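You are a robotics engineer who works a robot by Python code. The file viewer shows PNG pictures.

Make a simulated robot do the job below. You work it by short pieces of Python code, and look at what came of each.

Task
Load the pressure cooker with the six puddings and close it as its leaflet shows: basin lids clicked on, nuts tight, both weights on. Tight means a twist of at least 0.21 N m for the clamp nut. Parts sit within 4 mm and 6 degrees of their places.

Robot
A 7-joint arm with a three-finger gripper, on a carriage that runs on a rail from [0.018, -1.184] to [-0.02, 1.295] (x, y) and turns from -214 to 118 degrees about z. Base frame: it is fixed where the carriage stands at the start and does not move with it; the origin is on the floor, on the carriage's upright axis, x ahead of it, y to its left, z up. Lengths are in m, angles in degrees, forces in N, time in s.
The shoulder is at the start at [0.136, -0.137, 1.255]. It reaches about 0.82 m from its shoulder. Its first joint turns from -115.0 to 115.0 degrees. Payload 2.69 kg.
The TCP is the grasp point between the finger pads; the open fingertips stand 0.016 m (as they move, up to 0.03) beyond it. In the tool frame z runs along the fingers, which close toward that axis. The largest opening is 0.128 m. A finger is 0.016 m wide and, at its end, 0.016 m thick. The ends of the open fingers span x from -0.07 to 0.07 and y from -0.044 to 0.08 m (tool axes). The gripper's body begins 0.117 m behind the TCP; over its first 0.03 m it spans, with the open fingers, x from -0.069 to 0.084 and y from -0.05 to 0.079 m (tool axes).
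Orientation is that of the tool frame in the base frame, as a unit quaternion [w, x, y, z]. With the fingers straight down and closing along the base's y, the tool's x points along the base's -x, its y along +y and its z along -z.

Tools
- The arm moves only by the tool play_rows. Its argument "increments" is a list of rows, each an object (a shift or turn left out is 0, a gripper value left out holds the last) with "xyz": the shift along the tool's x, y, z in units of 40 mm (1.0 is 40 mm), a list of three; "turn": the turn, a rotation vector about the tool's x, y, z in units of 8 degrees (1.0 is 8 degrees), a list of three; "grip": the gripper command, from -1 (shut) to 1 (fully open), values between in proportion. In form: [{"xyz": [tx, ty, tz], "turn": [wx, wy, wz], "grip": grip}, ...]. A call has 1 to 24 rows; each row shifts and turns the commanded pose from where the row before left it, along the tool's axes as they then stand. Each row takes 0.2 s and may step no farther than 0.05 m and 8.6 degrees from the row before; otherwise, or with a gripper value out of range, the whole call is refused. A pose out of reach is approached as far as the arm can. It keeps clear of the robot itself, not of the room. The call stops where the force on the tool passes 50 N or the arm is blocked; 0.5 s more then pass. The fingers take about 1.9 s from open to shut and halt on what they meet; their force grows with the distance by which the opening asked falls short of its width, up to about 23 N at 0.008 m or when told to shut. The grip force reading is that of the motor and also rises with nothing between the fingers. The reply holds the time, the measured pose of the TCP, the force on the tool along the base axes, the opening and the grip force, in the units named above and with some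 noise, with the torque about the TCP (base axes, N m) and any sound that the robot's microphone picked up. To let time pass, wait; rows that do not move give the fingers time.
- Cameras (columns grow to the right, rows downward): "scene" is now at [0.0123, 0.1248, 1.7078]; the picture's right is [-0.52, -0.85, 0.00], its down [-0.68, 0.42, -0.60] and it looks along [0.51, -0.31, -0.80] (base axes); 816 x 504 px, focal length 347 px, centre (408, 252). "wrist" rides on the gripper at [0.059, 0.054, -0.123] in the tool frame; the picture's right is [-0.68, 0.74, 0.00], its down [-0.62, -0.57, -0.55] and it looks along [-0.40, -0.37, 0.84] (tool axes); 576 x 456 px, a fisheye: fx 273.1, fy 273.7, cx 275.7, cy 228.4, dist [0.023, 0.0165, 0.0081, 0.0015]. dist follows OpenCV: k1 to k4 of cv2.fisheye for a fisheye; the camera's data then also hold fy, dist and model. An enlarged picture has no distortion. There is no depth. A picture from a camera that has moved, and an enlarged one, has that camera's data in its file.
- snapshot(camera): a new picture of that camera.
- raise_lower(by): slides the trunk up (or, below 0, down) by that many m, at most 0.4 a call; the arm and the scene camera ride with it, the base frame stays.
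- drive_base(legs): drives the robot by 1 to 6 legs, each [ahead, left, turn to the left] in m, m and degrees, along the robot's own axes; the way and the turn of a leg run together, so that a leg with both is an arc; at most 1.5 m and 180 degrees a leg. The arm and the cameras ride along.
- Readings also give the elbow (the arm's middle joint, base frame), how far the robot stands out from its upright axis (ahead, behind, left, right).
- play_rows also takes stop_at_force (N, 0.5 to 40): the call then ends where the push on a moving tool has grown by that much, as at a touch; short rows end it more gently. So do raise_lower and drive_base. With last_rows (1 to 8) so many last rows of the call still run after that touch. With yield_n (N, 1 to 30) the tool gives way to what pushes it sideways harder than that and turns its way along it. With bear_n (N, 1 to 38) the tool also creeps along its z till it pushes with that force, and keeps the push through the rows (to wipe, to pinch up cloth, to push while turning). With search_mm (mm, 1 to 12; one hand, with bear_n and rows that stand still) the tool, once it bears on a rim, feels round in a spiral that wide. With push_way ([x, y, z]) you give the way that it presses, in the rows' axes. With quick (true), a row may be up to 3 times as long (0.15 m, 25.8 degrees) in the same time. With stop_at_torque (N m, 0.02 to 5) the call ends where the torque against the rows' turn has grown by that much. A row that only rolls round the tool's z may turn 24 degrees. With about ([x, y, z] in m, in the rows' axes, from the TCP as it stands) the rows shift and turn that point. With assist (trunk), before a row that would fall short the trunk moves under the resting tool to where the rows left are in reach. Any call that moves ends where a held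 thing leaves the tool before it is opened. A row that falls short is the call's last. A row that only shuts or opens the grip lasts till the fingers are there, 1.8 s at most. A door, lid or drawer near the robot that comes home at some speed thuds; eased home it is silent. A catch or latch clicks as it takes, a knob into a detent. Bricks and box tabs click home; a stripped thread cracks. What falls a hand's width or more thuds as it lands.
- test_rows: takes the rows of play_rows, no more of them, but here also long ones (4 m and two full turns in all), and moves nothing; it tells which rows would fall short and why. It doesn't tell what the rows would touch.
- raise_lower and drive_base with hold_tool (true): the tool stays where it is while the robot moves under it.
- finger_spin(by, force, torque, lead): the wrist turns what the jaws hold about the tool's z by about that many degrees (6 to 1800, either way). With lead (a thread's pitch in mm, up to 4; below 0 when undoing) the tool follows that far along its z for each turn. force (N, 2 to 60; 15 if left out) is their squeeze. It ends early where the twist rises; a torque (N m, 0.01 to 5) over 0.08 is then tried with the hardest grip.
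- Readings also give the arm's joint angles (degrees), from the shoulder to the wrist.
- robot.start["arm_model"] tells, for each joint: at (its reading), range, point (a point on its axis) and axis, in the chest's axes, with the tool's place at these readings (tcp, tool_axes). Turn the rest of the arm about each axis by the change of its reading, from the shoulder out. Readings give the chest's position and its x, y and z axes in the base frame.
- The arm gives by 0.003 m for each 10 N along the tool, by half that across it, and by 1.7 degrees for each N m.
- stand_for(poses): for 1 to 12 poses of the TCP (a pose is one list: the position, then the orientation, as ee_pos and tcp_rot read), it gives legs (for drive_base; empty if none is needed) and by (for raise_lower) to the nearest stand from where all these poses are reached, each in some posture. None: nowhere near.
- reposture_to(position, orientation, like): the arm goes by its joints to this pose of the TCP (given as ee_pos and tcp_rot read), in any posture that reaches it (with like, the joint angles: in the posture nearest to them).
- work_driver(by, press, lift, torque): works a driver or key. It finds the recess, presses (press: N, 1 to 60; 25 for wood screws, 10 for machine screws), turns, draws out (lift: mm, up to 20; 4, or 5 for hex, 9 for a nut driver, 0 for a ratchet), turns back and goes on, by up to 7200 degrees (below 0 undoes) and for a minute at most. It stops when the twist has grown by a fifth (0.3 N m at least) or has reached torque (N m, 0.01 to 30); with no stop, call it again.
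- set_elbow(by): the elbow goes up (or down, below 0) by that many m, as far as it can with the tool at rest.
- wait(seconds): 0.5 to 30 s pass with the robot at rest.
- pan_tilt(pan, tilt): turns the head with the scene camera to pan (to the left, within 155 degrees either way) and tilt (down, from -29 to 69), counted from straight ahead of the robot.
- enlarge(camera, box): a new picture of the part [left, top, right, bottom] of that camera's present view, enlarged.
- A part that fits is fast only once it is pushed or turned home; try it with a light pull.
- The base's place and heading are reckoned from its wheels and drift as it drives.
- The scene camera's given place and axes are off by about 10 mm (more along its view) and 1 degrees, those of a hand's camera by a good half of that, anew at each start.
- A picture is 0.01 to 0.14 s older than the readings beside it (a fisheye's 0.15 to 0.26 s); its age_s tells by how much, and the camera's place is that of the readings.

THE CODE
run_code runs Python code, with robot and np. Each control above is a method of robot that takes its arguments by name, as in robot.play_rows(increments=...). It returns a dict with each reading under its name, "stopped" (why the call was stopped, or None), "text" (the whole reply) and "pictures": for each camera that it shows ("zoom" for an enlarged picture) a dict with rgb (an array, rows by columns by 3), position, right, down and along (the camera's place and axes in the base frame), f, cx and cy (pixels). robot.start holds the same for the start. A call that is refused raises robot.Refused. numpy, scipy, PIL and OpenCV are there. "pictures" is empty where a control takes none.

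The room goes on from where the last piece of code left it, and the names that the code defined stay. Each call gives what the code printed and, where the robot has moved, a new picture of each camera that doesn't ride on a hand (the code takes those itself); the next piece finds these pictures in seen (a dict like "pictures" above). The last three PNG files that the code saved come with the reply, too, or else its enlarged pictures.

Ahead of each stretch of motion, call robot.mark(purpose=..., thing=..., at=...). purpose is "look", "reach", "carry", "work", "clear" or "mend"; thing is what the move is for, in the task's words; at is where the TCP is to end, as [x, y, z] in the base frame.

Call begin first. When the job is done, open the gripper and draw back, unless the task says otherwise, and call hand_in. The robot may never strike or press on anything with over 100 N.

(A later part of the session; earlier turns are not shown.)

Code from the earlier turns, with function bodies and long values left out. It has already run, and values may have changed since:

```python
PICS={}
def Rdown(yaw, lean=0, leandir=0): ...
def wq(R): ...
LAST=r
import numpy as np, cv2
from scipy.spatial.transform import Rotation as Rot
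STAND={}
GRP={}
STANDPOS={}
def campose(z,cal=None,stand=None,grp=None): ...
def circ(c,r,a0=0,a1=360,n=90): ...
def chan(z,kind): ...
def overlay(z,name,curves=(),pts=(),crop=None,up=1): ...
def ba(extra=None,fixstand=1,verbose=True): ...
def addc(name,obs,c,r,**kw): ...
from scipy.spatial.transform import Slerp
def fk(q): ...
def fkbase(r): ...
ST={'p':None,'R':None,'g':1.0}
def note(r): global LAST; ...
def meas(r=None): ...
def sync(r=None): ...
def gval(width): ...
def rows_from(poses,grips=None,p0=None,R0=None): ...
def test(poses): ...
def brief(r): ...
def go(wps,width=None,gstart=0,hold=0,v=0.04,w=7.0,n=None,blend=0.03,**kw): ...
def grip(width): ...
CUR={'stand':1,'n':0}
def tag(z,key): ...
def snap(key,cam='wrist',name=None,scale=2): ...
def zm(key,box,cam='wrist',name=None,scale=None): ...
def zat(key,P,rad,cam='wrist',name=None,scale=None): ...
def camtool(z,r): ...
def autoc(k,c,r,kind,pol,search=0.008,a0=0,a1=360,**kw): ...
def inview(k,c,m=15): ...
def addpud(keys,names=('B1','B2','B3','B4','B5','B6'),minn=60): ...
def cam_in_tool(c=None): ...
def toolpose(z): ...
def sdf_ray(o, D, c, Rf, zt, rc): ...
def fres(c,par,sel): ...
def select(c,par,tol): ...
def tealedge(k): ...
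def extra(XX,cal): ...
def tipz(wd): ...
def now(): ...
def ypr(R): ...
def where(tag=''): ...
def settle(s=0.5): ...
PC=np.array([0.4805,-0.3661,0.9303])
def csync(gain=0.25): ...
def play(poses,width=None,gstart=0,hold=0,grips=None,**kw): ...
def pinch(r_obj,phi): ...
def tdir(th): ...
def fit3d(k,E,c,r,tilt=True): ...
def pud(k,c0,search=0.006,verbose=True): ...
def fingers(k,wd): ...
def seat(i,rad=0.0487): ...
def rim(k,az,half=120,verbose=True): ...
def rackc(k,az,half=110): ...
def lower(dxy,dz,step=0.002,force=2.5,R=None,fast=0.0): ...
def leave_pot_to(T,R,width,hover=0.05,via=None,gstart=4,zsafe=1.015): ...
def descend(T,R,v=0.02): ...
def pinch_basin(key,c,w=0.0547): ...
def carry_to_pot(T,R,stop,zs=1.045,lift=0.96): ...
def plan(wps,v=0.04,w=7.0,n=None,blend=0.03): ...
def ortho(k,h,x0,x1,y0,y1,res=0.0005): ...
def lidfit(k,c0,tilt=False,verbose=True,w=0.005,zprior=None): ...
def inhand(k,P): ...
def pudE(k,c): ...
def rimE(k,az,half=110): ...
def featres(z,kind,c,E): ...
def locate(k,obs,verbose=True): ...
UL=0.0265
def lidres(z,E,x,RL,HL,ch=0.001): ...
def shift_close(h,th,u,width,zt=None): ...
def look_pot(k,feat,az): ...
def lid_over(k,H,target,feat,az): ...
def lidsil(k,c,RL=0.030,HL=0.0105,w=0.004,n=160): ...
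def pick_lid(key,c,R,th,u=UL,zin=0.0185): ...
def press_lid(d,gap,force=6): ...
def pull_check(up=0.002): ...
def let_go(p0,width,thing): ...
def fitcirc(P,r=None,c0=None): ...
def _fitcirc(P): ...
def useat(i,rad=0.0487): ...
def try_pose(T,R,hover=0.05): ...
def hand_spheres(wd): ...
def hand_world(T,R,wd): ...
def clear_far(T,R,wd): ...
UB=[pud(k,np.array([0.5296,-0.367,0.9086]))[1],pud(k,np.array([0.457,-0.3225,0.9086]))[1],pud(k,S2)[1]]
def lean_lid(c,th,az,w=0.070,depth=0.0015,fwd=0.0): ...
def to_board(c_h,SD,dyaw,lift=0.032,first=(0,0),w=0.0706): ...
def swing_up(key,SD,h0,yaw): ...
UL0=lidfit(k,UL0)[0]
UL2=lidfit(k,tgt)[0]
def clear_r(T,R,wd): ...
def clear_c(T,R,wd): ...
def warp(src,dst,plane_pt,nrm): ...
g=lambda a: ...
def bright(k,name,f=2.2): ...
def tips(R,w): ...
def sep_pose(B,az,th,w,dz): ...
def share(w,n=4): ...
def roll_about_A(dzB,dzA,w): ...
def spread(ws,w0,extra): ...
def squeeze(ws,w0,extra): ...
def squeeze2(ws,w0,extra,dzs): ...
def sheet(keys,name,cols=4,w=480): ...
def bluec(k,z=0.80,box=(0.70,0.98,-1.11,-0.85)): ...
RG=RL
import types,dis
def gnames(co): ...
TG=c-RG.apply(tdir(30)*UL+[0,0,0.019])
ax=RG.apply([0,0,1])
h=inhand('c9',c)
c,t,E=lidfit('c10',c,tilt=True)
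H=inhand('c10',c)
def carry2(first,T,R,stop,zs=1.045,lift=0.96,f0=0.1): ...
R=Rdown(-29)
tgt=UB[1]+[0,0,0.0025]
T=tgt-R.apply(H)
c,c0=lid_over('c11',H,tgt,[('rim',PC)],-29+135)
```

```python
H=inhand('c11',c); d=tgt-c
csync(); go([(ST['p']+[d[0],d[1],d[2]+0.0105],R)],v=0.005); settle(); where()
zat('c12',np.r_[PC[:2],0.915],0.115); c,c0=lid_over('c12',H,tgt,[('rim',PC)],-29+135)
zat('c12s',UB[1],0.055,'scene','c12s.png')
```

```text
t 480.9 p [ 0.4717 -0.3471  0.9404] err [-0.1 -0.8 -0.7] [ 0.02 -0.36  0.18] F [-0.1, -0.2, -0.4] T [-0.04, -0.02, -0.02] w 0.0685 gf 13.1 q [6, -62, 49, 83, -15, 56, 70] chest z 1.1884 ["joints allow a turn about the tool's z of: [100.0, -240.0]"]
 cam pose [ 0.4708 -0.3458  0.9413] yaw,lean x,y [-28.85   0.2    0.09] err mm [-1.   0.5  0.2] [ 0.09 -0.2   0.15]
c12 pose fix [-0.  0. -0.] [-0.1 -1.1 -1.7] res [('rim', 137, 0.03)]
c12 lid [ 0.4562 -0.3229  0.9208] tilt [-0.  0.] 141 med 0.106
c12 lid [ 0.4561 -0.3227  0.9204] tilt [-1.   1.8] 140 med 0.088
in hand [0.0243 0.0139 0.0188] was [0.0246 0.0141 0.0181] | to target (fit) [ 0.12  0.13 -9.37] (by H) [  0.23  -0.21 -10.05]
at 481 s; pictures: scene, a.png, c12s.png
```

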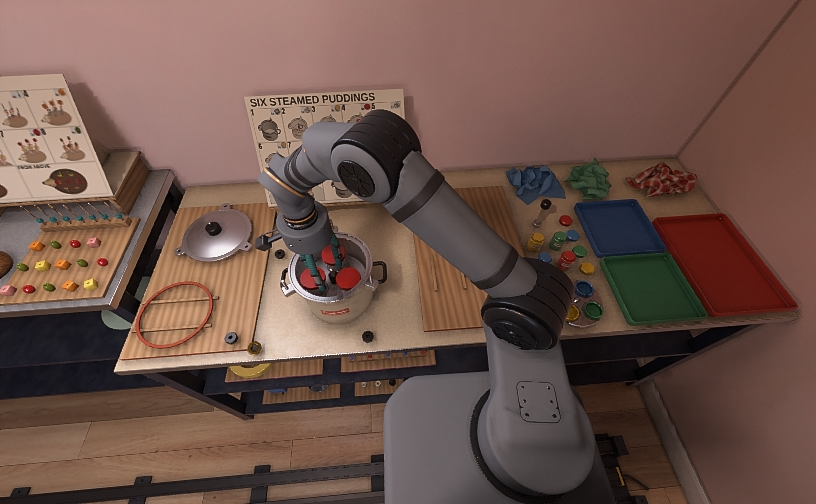

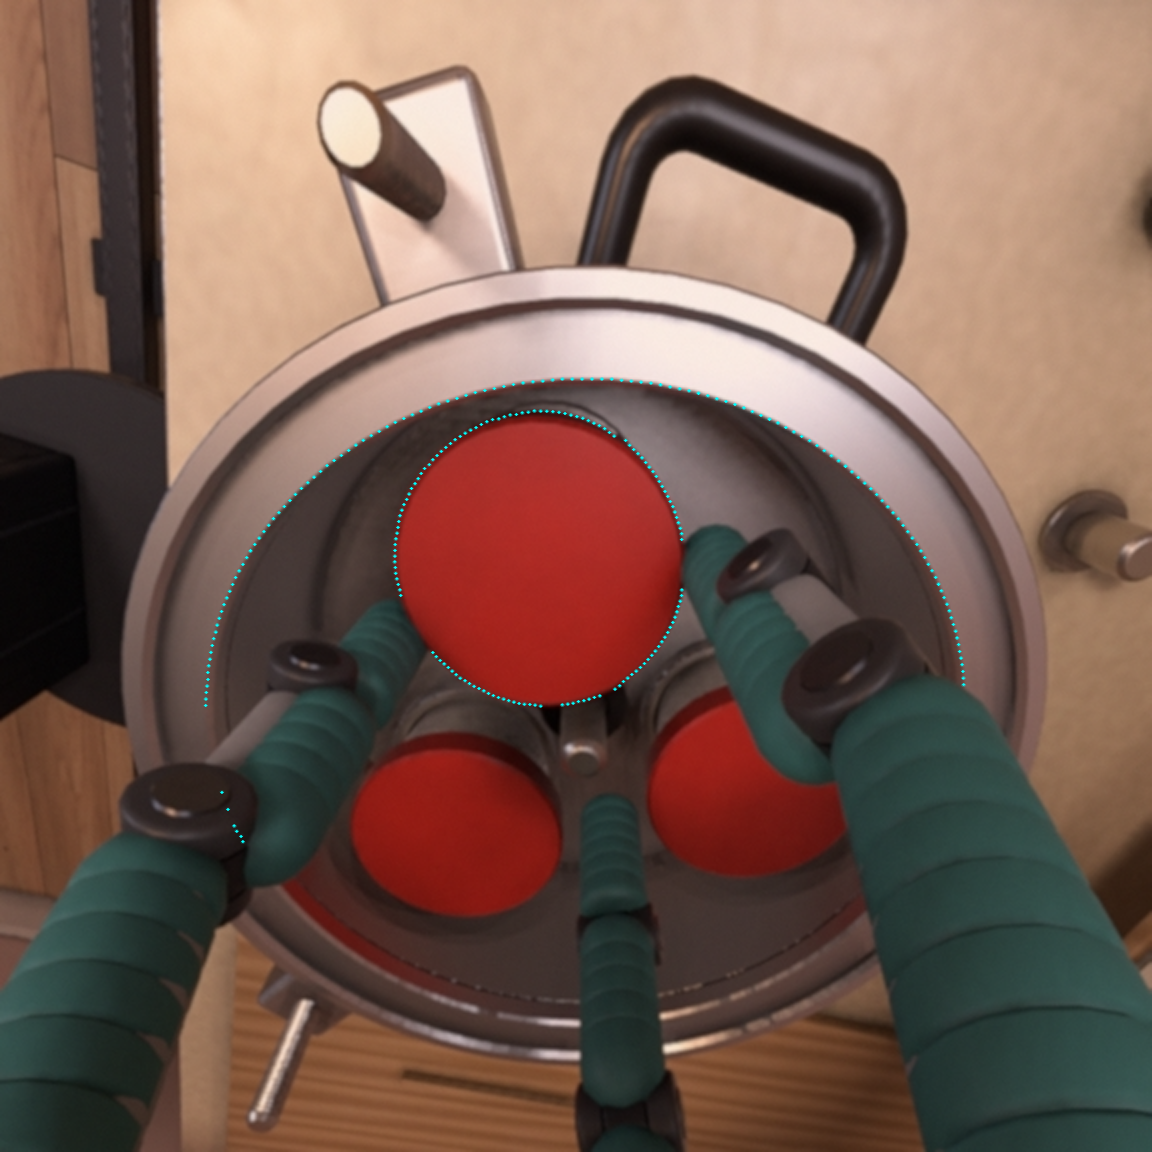

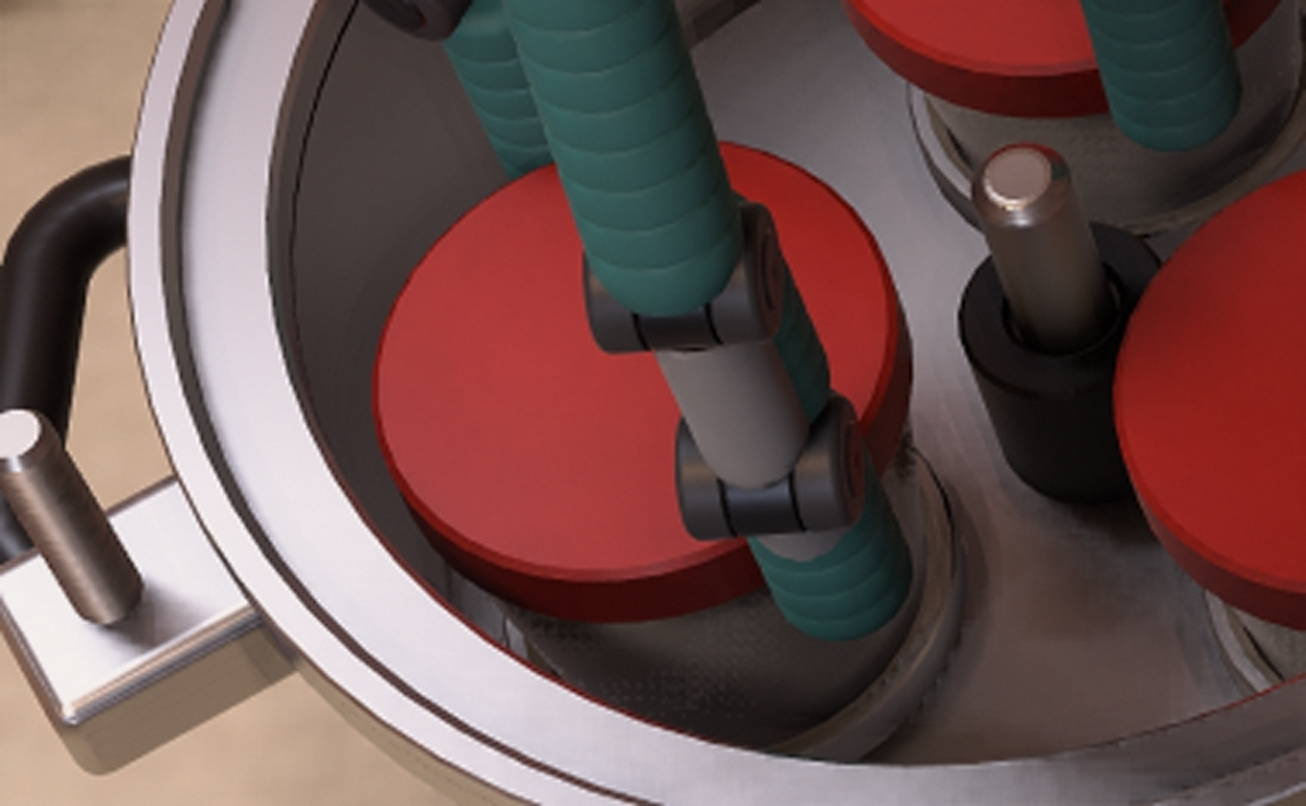

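```python
H=inhand('c12',c); d=tgt-0.5*(c+c0)
s=press_lid(d,0.0025-d[2]+0.0007); print('snap',s)
zat('c13',np.r_[PC[:2],0.915],0.115); c,c0=lid_over('c13',H,tgt,[('rim',PC)],-29+135)
```

```text
t 484.5 p [ 0.4706 -0.3456  0.9284] err [-0.4  0.2  2.1] [ 0.14 -0.23  0.14] F [-0.3, -0.1, -0.9] T [0.03, -0.02, 0.04] w 0.0685 gf 12.5 q [6, -62, 50, 83, -14, 54, 71] chest z 1.1883 ["joints allow a turn about the tool's z of: [100.0, -240.0]", 'heard: snap', "stopped in row 11: the force on the tool changed by as much as was asked; the commanded pose now lies on the row's line, as far along as the tool got"]
STOPPED stopped in row 11: the force on the tool changed by as much as was asked; the commanded pose now lies on the row's line, as far along as the tool got
t 485.0 p [ 0.4716 -0.3473  0.9284] err [ 1.9 -2.3  1. ] [0.26 0.07 0.17] F [-0.9, 0.2, 1.3] T [0.08, 0.03, 0.0] w 0.0685 gf 12.9 q [6, -62, 50, 83, -14, 54, 70] chest z 1.1884 ['mean force: [-0.05, -0.23, 0.65]']
snap True
c13 pose fix [ 0.    0.   -0.01] [-1.2  0.1 -1.9] res [('rim', 133, 0.02)]
c13 lid [ 0.4559 -0.3219  0.9089] tilt [0. 0.] 139 med 0.113
c13 lid [ 0.4559 -0.3215  0.9084] tilt [-0.5  2.9] 141 med 0.092
in hand [0.0244 0.014  0.0187] was [0.0243 0.0139 0.0188] | to target (fit) [ 0.36 -0.89  2.54] (by H) [ 0.33 -0.79  2.57]
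at 485 s; pictures: scene, a.png
```

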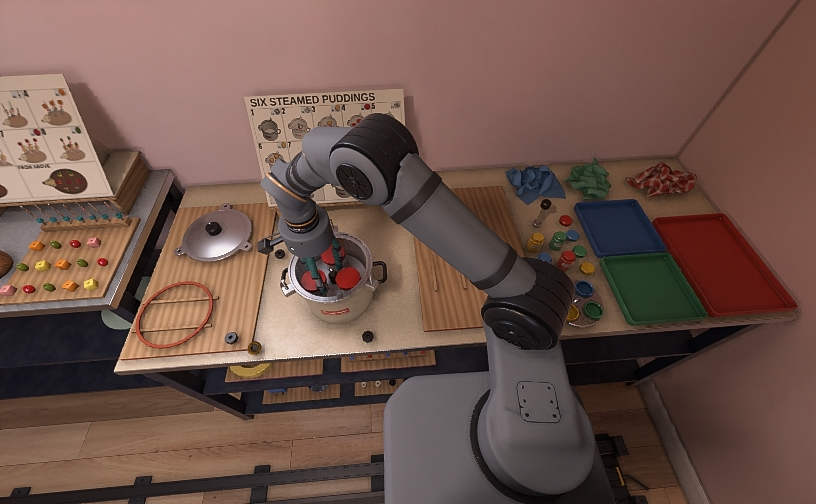

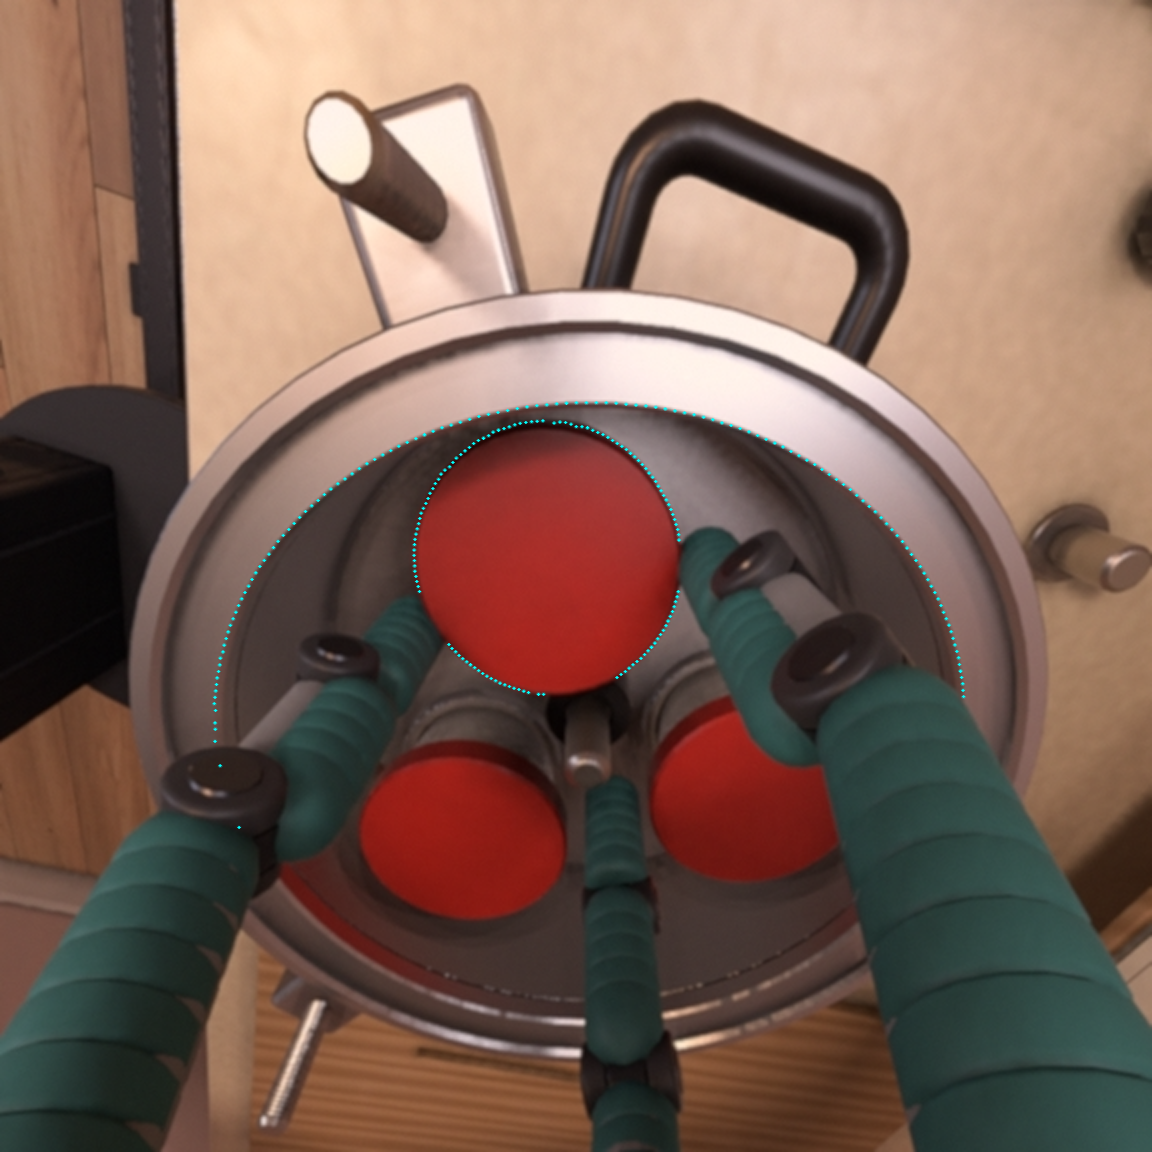

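```python
p0,f=pull_check(0.004)
zat('c14',np.r_[PC[:2],0.915],0.115); c,c0=lid_over('c14',H,tgt,[('rim',PC)],-29+135)
```

```text
t 485.6 p [ 0.4721 -0.3464  0.9306] err [ 2.4 -1.4 -0.8] [-0.16 -0.18  0.06] F [0.1, -0.1, -0.6] T [-0.02, 0.0, 0.0] w 0.0685 gf 12.5 q [6, -62, 50, 83, -15, 54, 71] chest z 1.1884 ["joints allow a turn about the tool's z of: [100.0, -240.0]"]
pull: mean force [-0.25, -0.15, -1.12] (basin + lid weigh about 1.1 N)
c14 pose fix [-0.  0. -0.] [-0.1 -1.3 -1.3] res [('rim', 141, 0.03)]
c14 lid [ 0.4563 -0.3225  0.9115] tilt [-0.  0.] 141 med 0.127
c14 lid [ 0.4563 -0.3224  0.9114] tilt [0.1 0.6] 140 med 0.121
in hand [0.0244 0.014  0.0186] was [0.0243 0.0139 0.0188] | to target (fit) [ 0.03 -0.28 -0.08] (by H) [ 0.02 -0.17  0.12]
at 486 s; pictures: scene, a.png
```

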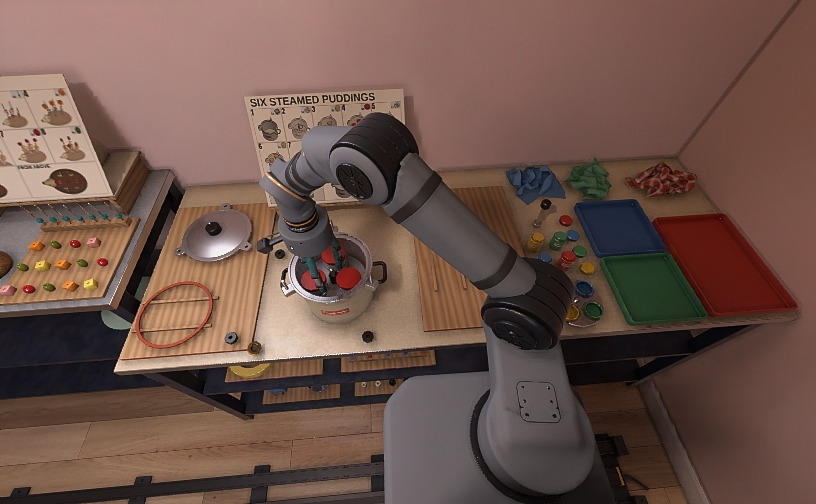

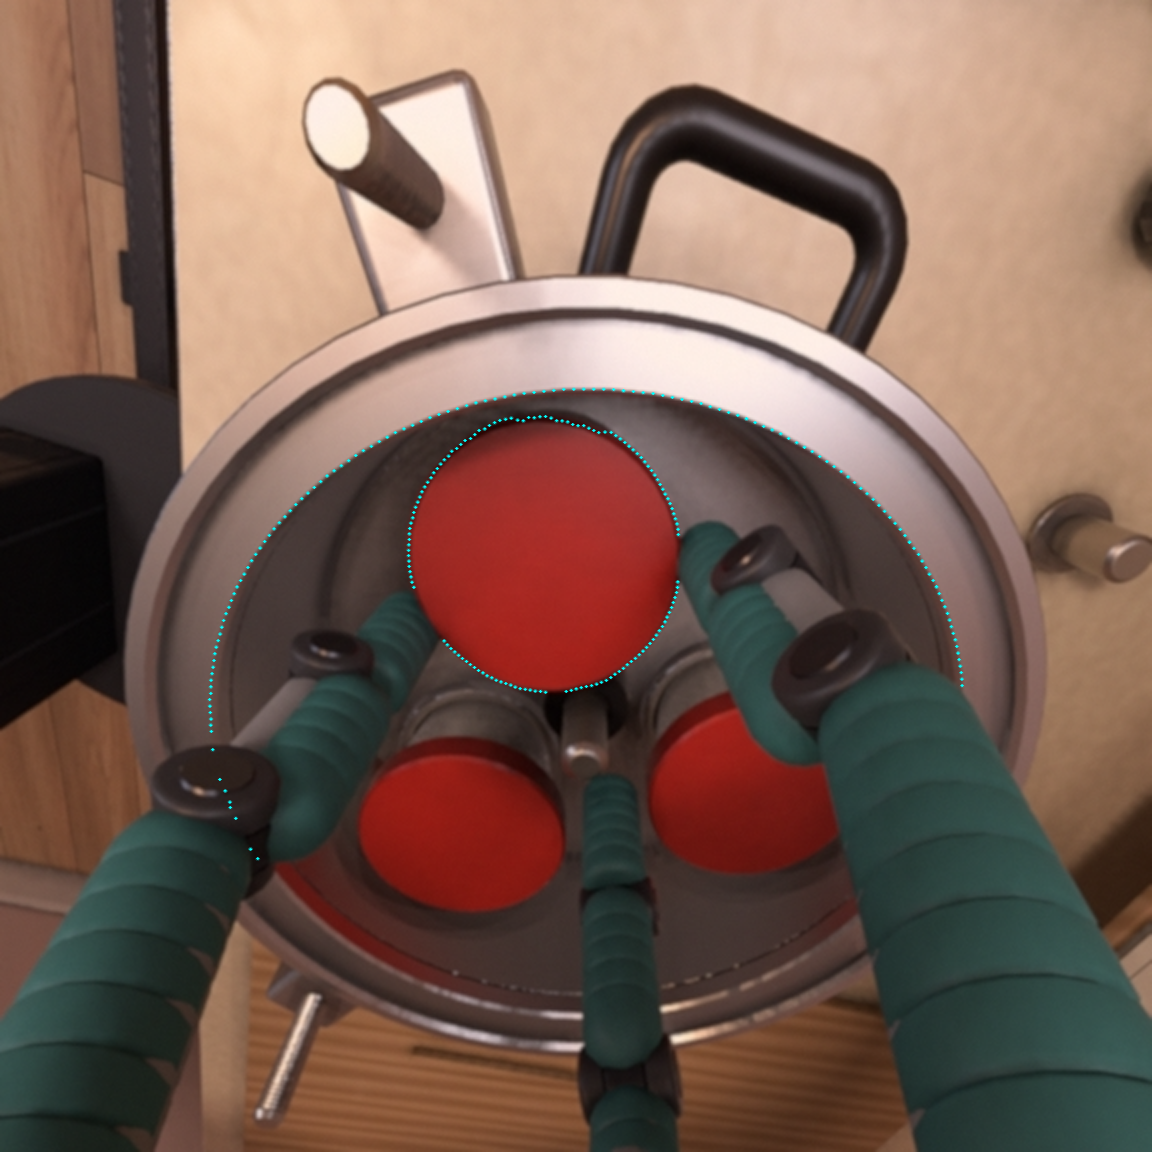

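```python
UL1=c.copy()
let_go(p0+[0,0,0.0025],0.081,'basin lid')
csync(); go([(np.r_[ST['p'][:2],1.03],R)],v=0.03); settle(); where()
zat('c15',np.r_[PC[:2],0.915],0.125)
GRP.pop(PICS['c15']['grp'],None); obs=look_pot('c15',[('rim',PC)],-29+135)
Es=[]
for u in (UL0,UL1,UL2):
    c,t,E=lidfit('c15',u,tilt=True,w=0.003); Es.append(E); print(np.round((c-PC)*1000,1),np.linalg.norm((c-PC)[:2]).round(4),np.degrees(np.arctan2(*(c-PC)[[1,0]])).round(1))
overlay('c15','a.png',pts=Es)
zat('c15s',np.array([0.44,0.06,0.80]),0.13,'scene','c15s.png')
print(STANDPOS,STAND,CUR)
print(robot.stand_for(poses=[[0.699,0.011,0.85]+list(wq(Rdown(30))),[0.699,0.011,0.92]+list(wq(Rdown(30))),[0.44,-0.035,0.82]+list(wq(Rdown(0))),[0.4259,-0.4651,0.98]+list(wq(Rdown(0)))])['text'])
```

```text
t 487.9 p [ 0.4719 -0.3471  0.9317] err [ 2.2 -2.1  1.8] [0.13 0.46 0.17] F [0.3, -0.6, -0.2] T [0.02, -0.04, 0.02] w 0.0814 gf 0.0 q [6, -61, 50, 83, -14, 55, 70] chest z 1.1884 ['mean force: [-0.1, -0.03, -0.08]', "joints allow a turn about the tool's z of: [100.0, -240.0]"]
t 489.4 p [ 0.4714 -0.3451  1.0303] err [1.1 0.5 0.3] [ 0.    0.   -0.18] F [0.0, -0.2, -0.8] T [-0.02, 0.01, -0.03] w 0.0814 gf 0.0 q [1, -56, 38, 80, -20, 72, 64] chest z 1.1884 ["joints allow a turn about the tool's z of: [100.0, -230.0]"]
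 cam pose [ 0.4713 -0.3452  1.0283] yaw,lean x,y [-29.21  -0.04   0.11] err mm [ 1.   0.4 -1.7] [ 0.11  0.04 -0.21]
c15 pose fix [-0.  0. -0.] [-0.7 -0.6 -0.4] res [('rim', 126, 0.02)]
c15 lid [ 0.5297 -0.3666  0.908 ] tilt [-1.6  0.1] 113 med 0.051
[ 49.2  -0.5 -22.3] 0.0492 -0.6
c15 lid [ 0.4563 -0.3223  0.9095] tilt [ 1.5 -1. ] 160 med 0.044
[-24.2  43.8 -20.8] 0.0501 118.9
c15 lid [ 0.4549 -0.4071  0.9084] tilt [0.2 1. ] 160 med 0.053
[-25.6 -41.  -21.9] 0.0483 -122.0
{0: array([0., 0., 0.]), 1: array([ 0.0107, -0.692 ,  0.    ])} {0: array([-0.0008, -0.0005,  0.0002])} {'stand': 1, 'n': 0}
legs: [[-0.0114, 0.6095, 0.0]]
by: 0.0
at 490 s; pictures: scene, a.png, c15s.png
```

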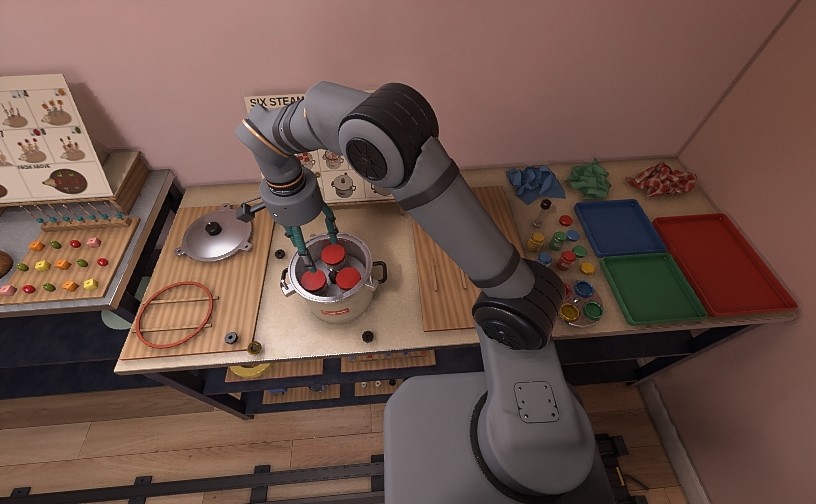

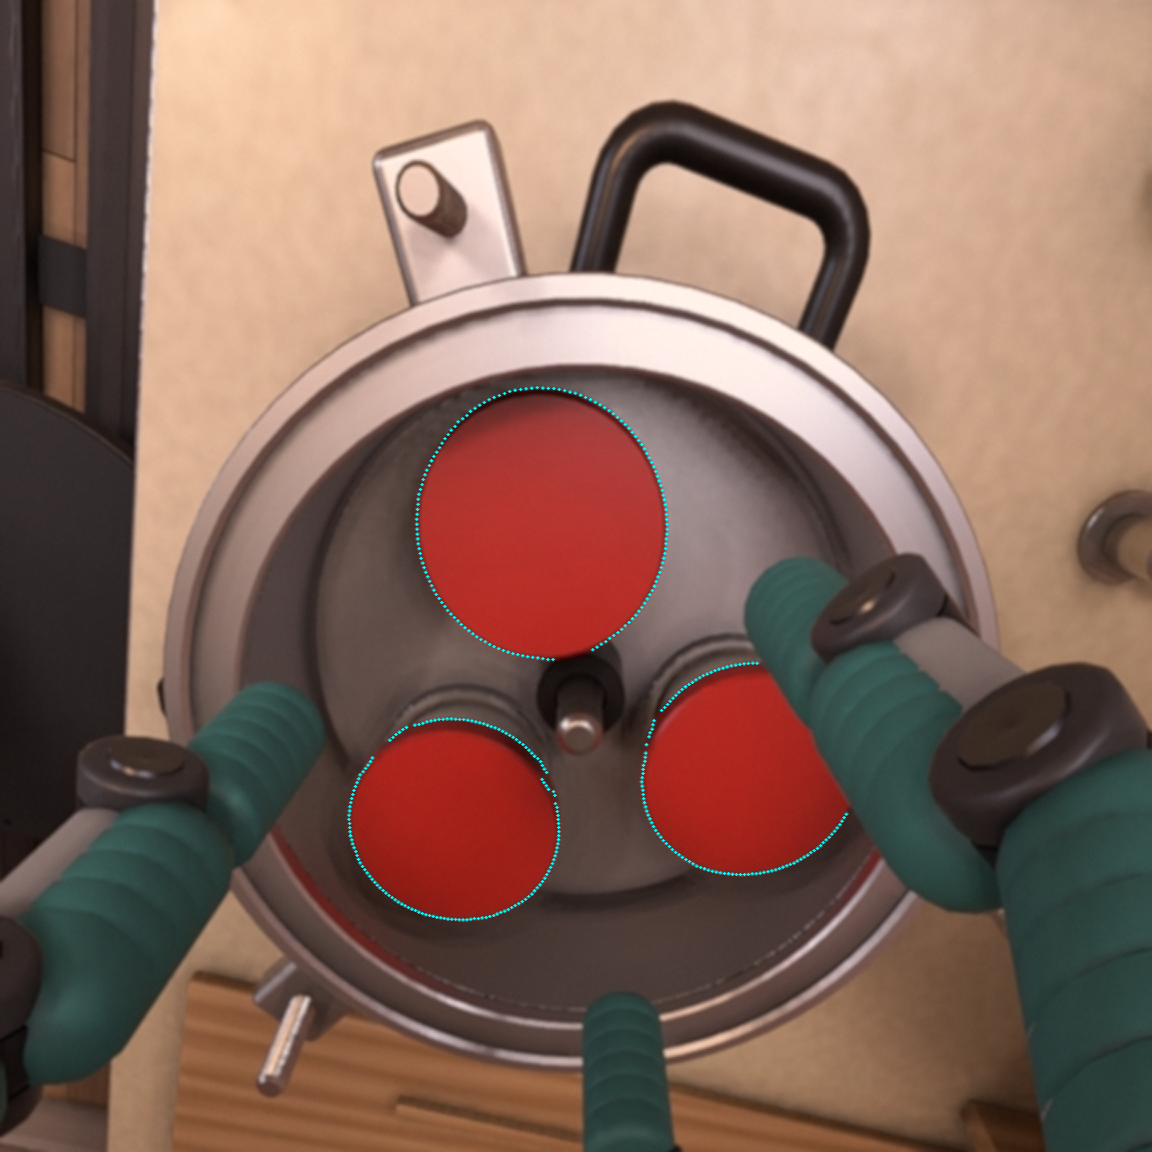

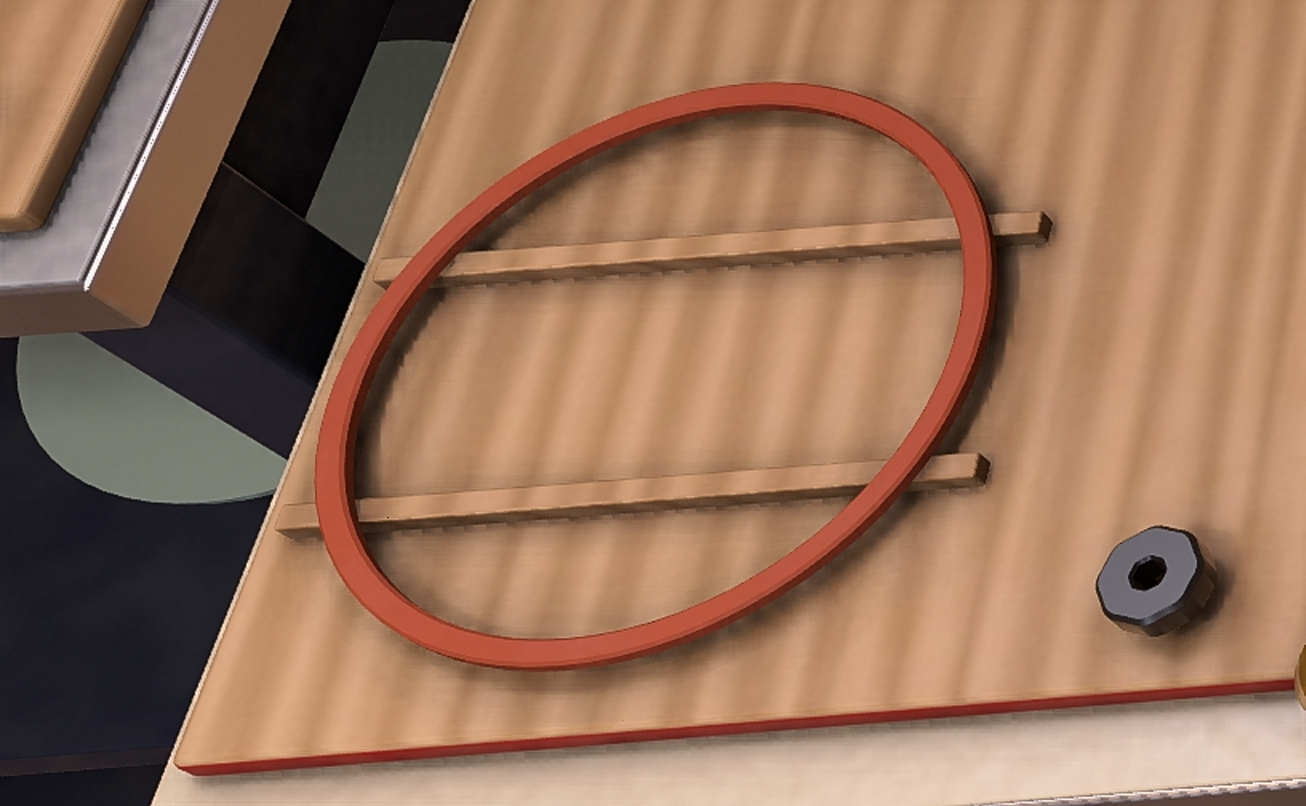

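```python
def brief_dis(f):
    out=[]
    for i in dis.get_instructions(f):
        if i.opname in('RESUME','PUSH_NULL','CACHE','PRECALL'): continue
        a=i.argrepr if i.argrepr else ''
        out.append({'LOAD_FAST':'','LOAD_GLOBAL':'','LOAD_CONST':'','LOAD_ATTR':'.','STORE_FAST':'=>','BINARY_SUBSCR':'[]','CALL':'()','BINARY_OP':'op','LOAD_FAST_LOAD_FAST':'','LOAD_DEREF':''}.get(i.opname,i.opname+':')+a.replace(' + NULL','').replace('NULL + ',''))
    print(f.__name__,':',' '.join(out),'\n')
for f in (campose,tag,now,locate,where,test,settle): brief_dis(f)
for k in ('s0a','s0b','s0c','s1a','s1b','s1c','s1d','s1e','s1f','s1g','s1h'):
    z=PICS[k]; print(k,z['cam'],round(z['f']),np.round(z['along'],2))
```

```text
campose : isinstance z str () TO_BOOL: POP_JUMP_IF_FALSE:to L1 PICS z [] =>z cal POP_JUMP_IF_NOT_NONE:to L2 CAL JUMP_FORWARD:to L3 cal STORE_FAST_LOAD_FAST:cal, stand POP_JUMP_IF_NOT_NONE:to L4 STAND JUMP_FORWARD:to L5 stand STORE_FAST_LOAD_FAST:stand, grp POP_JUMP_IF_NOT_NONE:to L6 GRP JUMP_FORWARD:to L7 grp =>grp 'R0' z CONTAINS_OP: POP_JUMP_IF_FALSE:to L8 np .array z 'right' [] z 'down' [] z 'along' [] BUILD_LIST: float () .T =>M np .linalg .svd|self M () UNPACK_SEQUENCE: STORE_FAST_STORE_FAST:U, _ STORE_FAST_LOAD_FAST:Vt, U Vt op@ z 'R0' STORE_SUBSCR: z 'R0' [] =>R np .array z 'position' [] float () =>p cal, z 'cam' [] [] =>c p, R c 3 None BINARY_SLICE: op@ op+ STORE_FAST_LOAD_FAST:p, R Rot .from_rotvec c None 3 BINARY_SLICE: () .as_matrix|self () op@ =>R grp .get|self z .get|self 'grp' () () =>g g POP_JUMP_IF_NONE:to L9 p, g 3 None BINARY_SLICE: op+ =>p Rot .from_rotvec g None 3 BINARY_SLICE: () .as_matrix|self () R op@ =>R stand .get|self z .get|self 'stand' () () =>s s POP_JUMP_IF_NONE:to L10 STANDPOS z 'stand' [] [] =>b Rot .from_rotvec 0 0 s 2 []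 BUILD_LIST: () .as_matrix|self () =>Q Q, p b op- op@ b op+ np .array s 0 [] s 1 [] 0 BUILD_LIST: () op+ STORE_FAST_LOAD_FAST:p, Q R op@ =>R p, R BUILD_TUPLE: RETURN_VALUE: 

tag : CUR 'stand' [] z 'stand' STORE_SUBSCR: '%s%.2f' z 'cam' [] 0 [] LAST 't' [] BUILD_TUPLE: op% z 'grp' STORE_SUBSCR: LOG TO_BOOL: POP_JUMP_IF_FALSE:to L1 LOG -1 [] JUMP_FORWARD:to L2 None z 'read' STORE_SUBSCR: z PICS key STORE_SUBSCR: z RETURN_VALUE: 

now : snap '_now' 1 ('scale',) CALL_KW: =>z toolpose z () RETURN_VALUE: 

locate : MAKE_CELL:obs MAKE_CELL:g MAKE_CELL:z PICS k [] STORE_DEREF:z z 'grp' [] STORE_DEREF:g g obs z BUILD_TUPLE: <code object f at 0x558e8707e4e0, file "<string>", line 28> MAKE_FUNCTION: SET_FUNCTION_ATTRIBUTE:closure =>f least_squares f np .zeros|self 6 () 0.001 'soft_l1' ('x_scale', 'loss') CALL_KW: STORE_FAST_LOAD_FAST:s, s .x GRP g STORE_SUBSCR: verbose TO_BOOL: POP_JUMP_IF_FALSE:to L3 print k 'pose fix' np .degrees|self s .x None 3 BINARY_SLICE: () .round|self 2 () s .x 3 None BINARY_SLICE: 1000 op* .round|self 1 () 'res' obs GET_ITER: LOAD_FAST_AND_CLEAR:kind LOAD_FAST_AND_CLEAR:c LOAD_FAST_AND_CLEAR:E SWAP: BUILD_LIST: SWAP: GET_ITER: FOR_ITER:to L2 UNPACK_SEQUENCE: STORE_FAST_STORE_FAST:kind, c STORE_FAST_LOAD_FAST:E, kind len E () round float np .median|self np .abs|self featres z kind np .array|self c () E () () () () 1000 op* 2 () BUILD_TUPLE: LIST_APPEND: JUMP_BACKWARD:to L1 END_FOR: POP_TOP: SWAP: =>E =>c =>kind () POP_TOP: s .x RETURN_VALUE: SWAP: POP_TOP: SWAP: =>E =>c =>kind RERAISE: 

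where : now () UNPACK_SEQUENCE: STORE_FAST_STORE_FAST:p, R print tag 'cam pose' p 'yaw,lean x,y' ypr R () 'err mm' p ST 'p' [] op- 1000 op* .round|self 1 () np .degrees|self R ST 'R' [] .inv|self () op* .as_rotvec|self () () .round|self 2 () () POP_TOP: p, R BUILD_TUPLE: RETURN_VALUE: 

test : robot .test_rows|self rows_from len poses () 24 COMPARE_OP:bool(<=) POP_JUMP_IF_FALSE:to L1 poses None 24 BINARY_SLICE: JUMP_FORWARD:to L4 np .linspace|self 0 len poses () 1 op- 24 () GET_ITER: LOAD_FAST_AND_CLEAR:i SWAP: BUILD_LIST: SWAP: GET_ITER: FOR_ITER:to L3 STORE_FAST_LOAD_FAST:i, poses int i () [] LIST_APPEND: JUMP_BACKWARD:to L2 END_FOR: POP_TOP: SWAP: =>i () ('increments',) CALL_KW: 'text' [] STORE_FAST_LOAD_FAST:txt, txt RETURN_VALUE: SWAP: POP_TOP: SWAP: =>i RERAISE: 

settle : note robot .wait|self s ('seconds',) CALL_KW: () STORE_FAST_LOAD_FAST:r, r RETURN_VALUE: 

s0a scene 1751 [ 0.51 -0.31 -0.8 ]
s0b scene 1592 [ 0.51 -0.31 -0.8 ]
s0c scene 1167 [ 0.51 -0.31 -0.8 ]
s1a scene 2025 [ 0.56 -0.03 -0.83]
s1b scene 1805 [ 0.56 -0.03 -0.83]
s1c scene 1592 [ 0.56 -0.03 -0.83]
s1d scene 1522 [ 0.56 -0.03 -0.83]
s1e scene 1061 [ 0.56 -0.03 -0.83]
s1f scene 3183 [ 0.56 -0.03 -0.83]
s1g scene 2918 [ 0.56 -0.03 -0.83]
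s1h scene 3891 [ 0.56 -0.03 -0.83]
at 490 s; pictures: none, as the robot has not moved
```

```python
sheet(['s1a','s1b','s1c','s1d','s1e','s1f','s1g','s1h'],'a.png',cols=3,w=640)
```

```text
at 490 s; pictures: a.png
```

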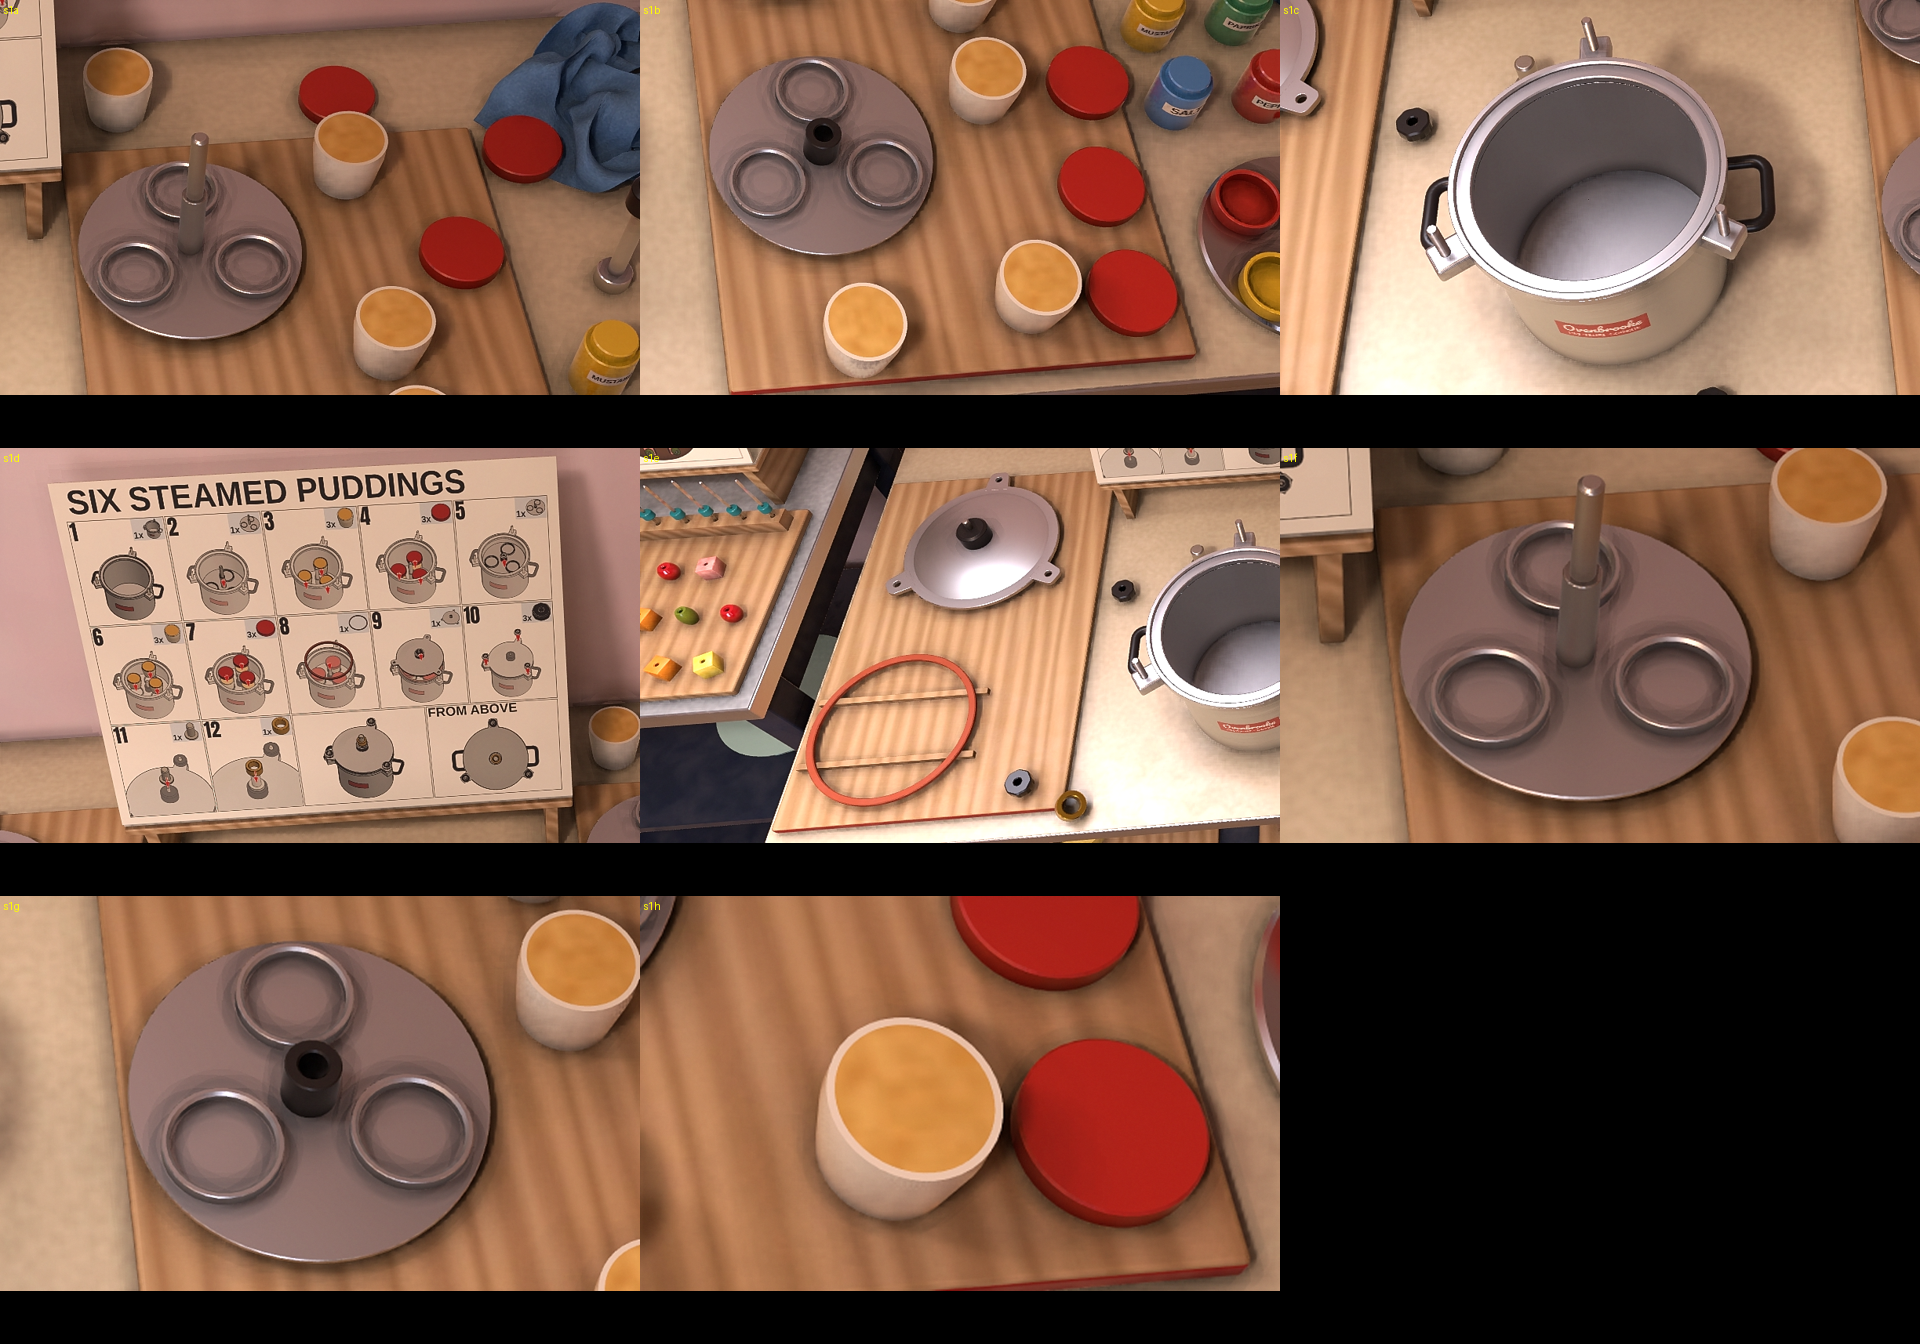

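```python
zat('s1nC',np.array([0.35,-0.44,0.79]),0.04,'scene')
zat('s1nA',np.array([0.35,-0.135,0.80]),0.06,'scene')
zat('s1pl',np.array([0.70,0.015,0.82]),0.14,'scene')
robot.mark(purpose='reach',thing='gasket ring',at=[0.347,0.06,0.823])
r=note(robot.drive_base(legs=[[-0.0112,0.60,0.0]])); print(r['text'])
CUR['stand']=2; r=settle(); print([k for k in r.keys()])
snap('s2','scene','s2.png'); snap('w2s','wrist','w2s.png')
```

```text
t: 493.6
ee_pos: [0.4616, 0.2478, 1.0285]
tcp_rot: [0.0, 0.252, 0.968, 0.0]
ft_force: [-0.2, 0.5, -0.3]
ft_torque: [0.0, -0.03, 0.04]
grip_width: 0.0814
gripper_force: 0.2
joint angles: [1.0, -56.5, 38.5, 80.4, -19.9, 71.9, 64.4]
elbow: [0.3363, 0.0636, 1.3902]
trunk travel left (down, up): [-0.805, 0.185]
robot x, y, heading: [-0.0017, -0.1018, -0.2]
stands out: [0.531, 0.219, 1.609, 1.295]
chest position: [0.0008, -0.1016, 1.1873]
chest axes: [[1.0, -0.003, 0.0002], [0.003, 1.0, -0.0003], [-0.0002, 0.0003, 1.0]]
head pan, tilt: [-3.0, 55.9]
['stopped', 'text', 't', 'ee_pos', 'tcp_rot', 'ft_force', 'mean force', 'ft_torque', 'grip_width', 'gripper_force', 'joint angles', 'elbow', 'trunk travel left (down, up)', 'robot x, y, heading', 'stands out', 'chest position', 'chest axes', 'head pan, tilt', 'pictures']
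at 494 s; pictures: scene, s2.png, w2s.png
```

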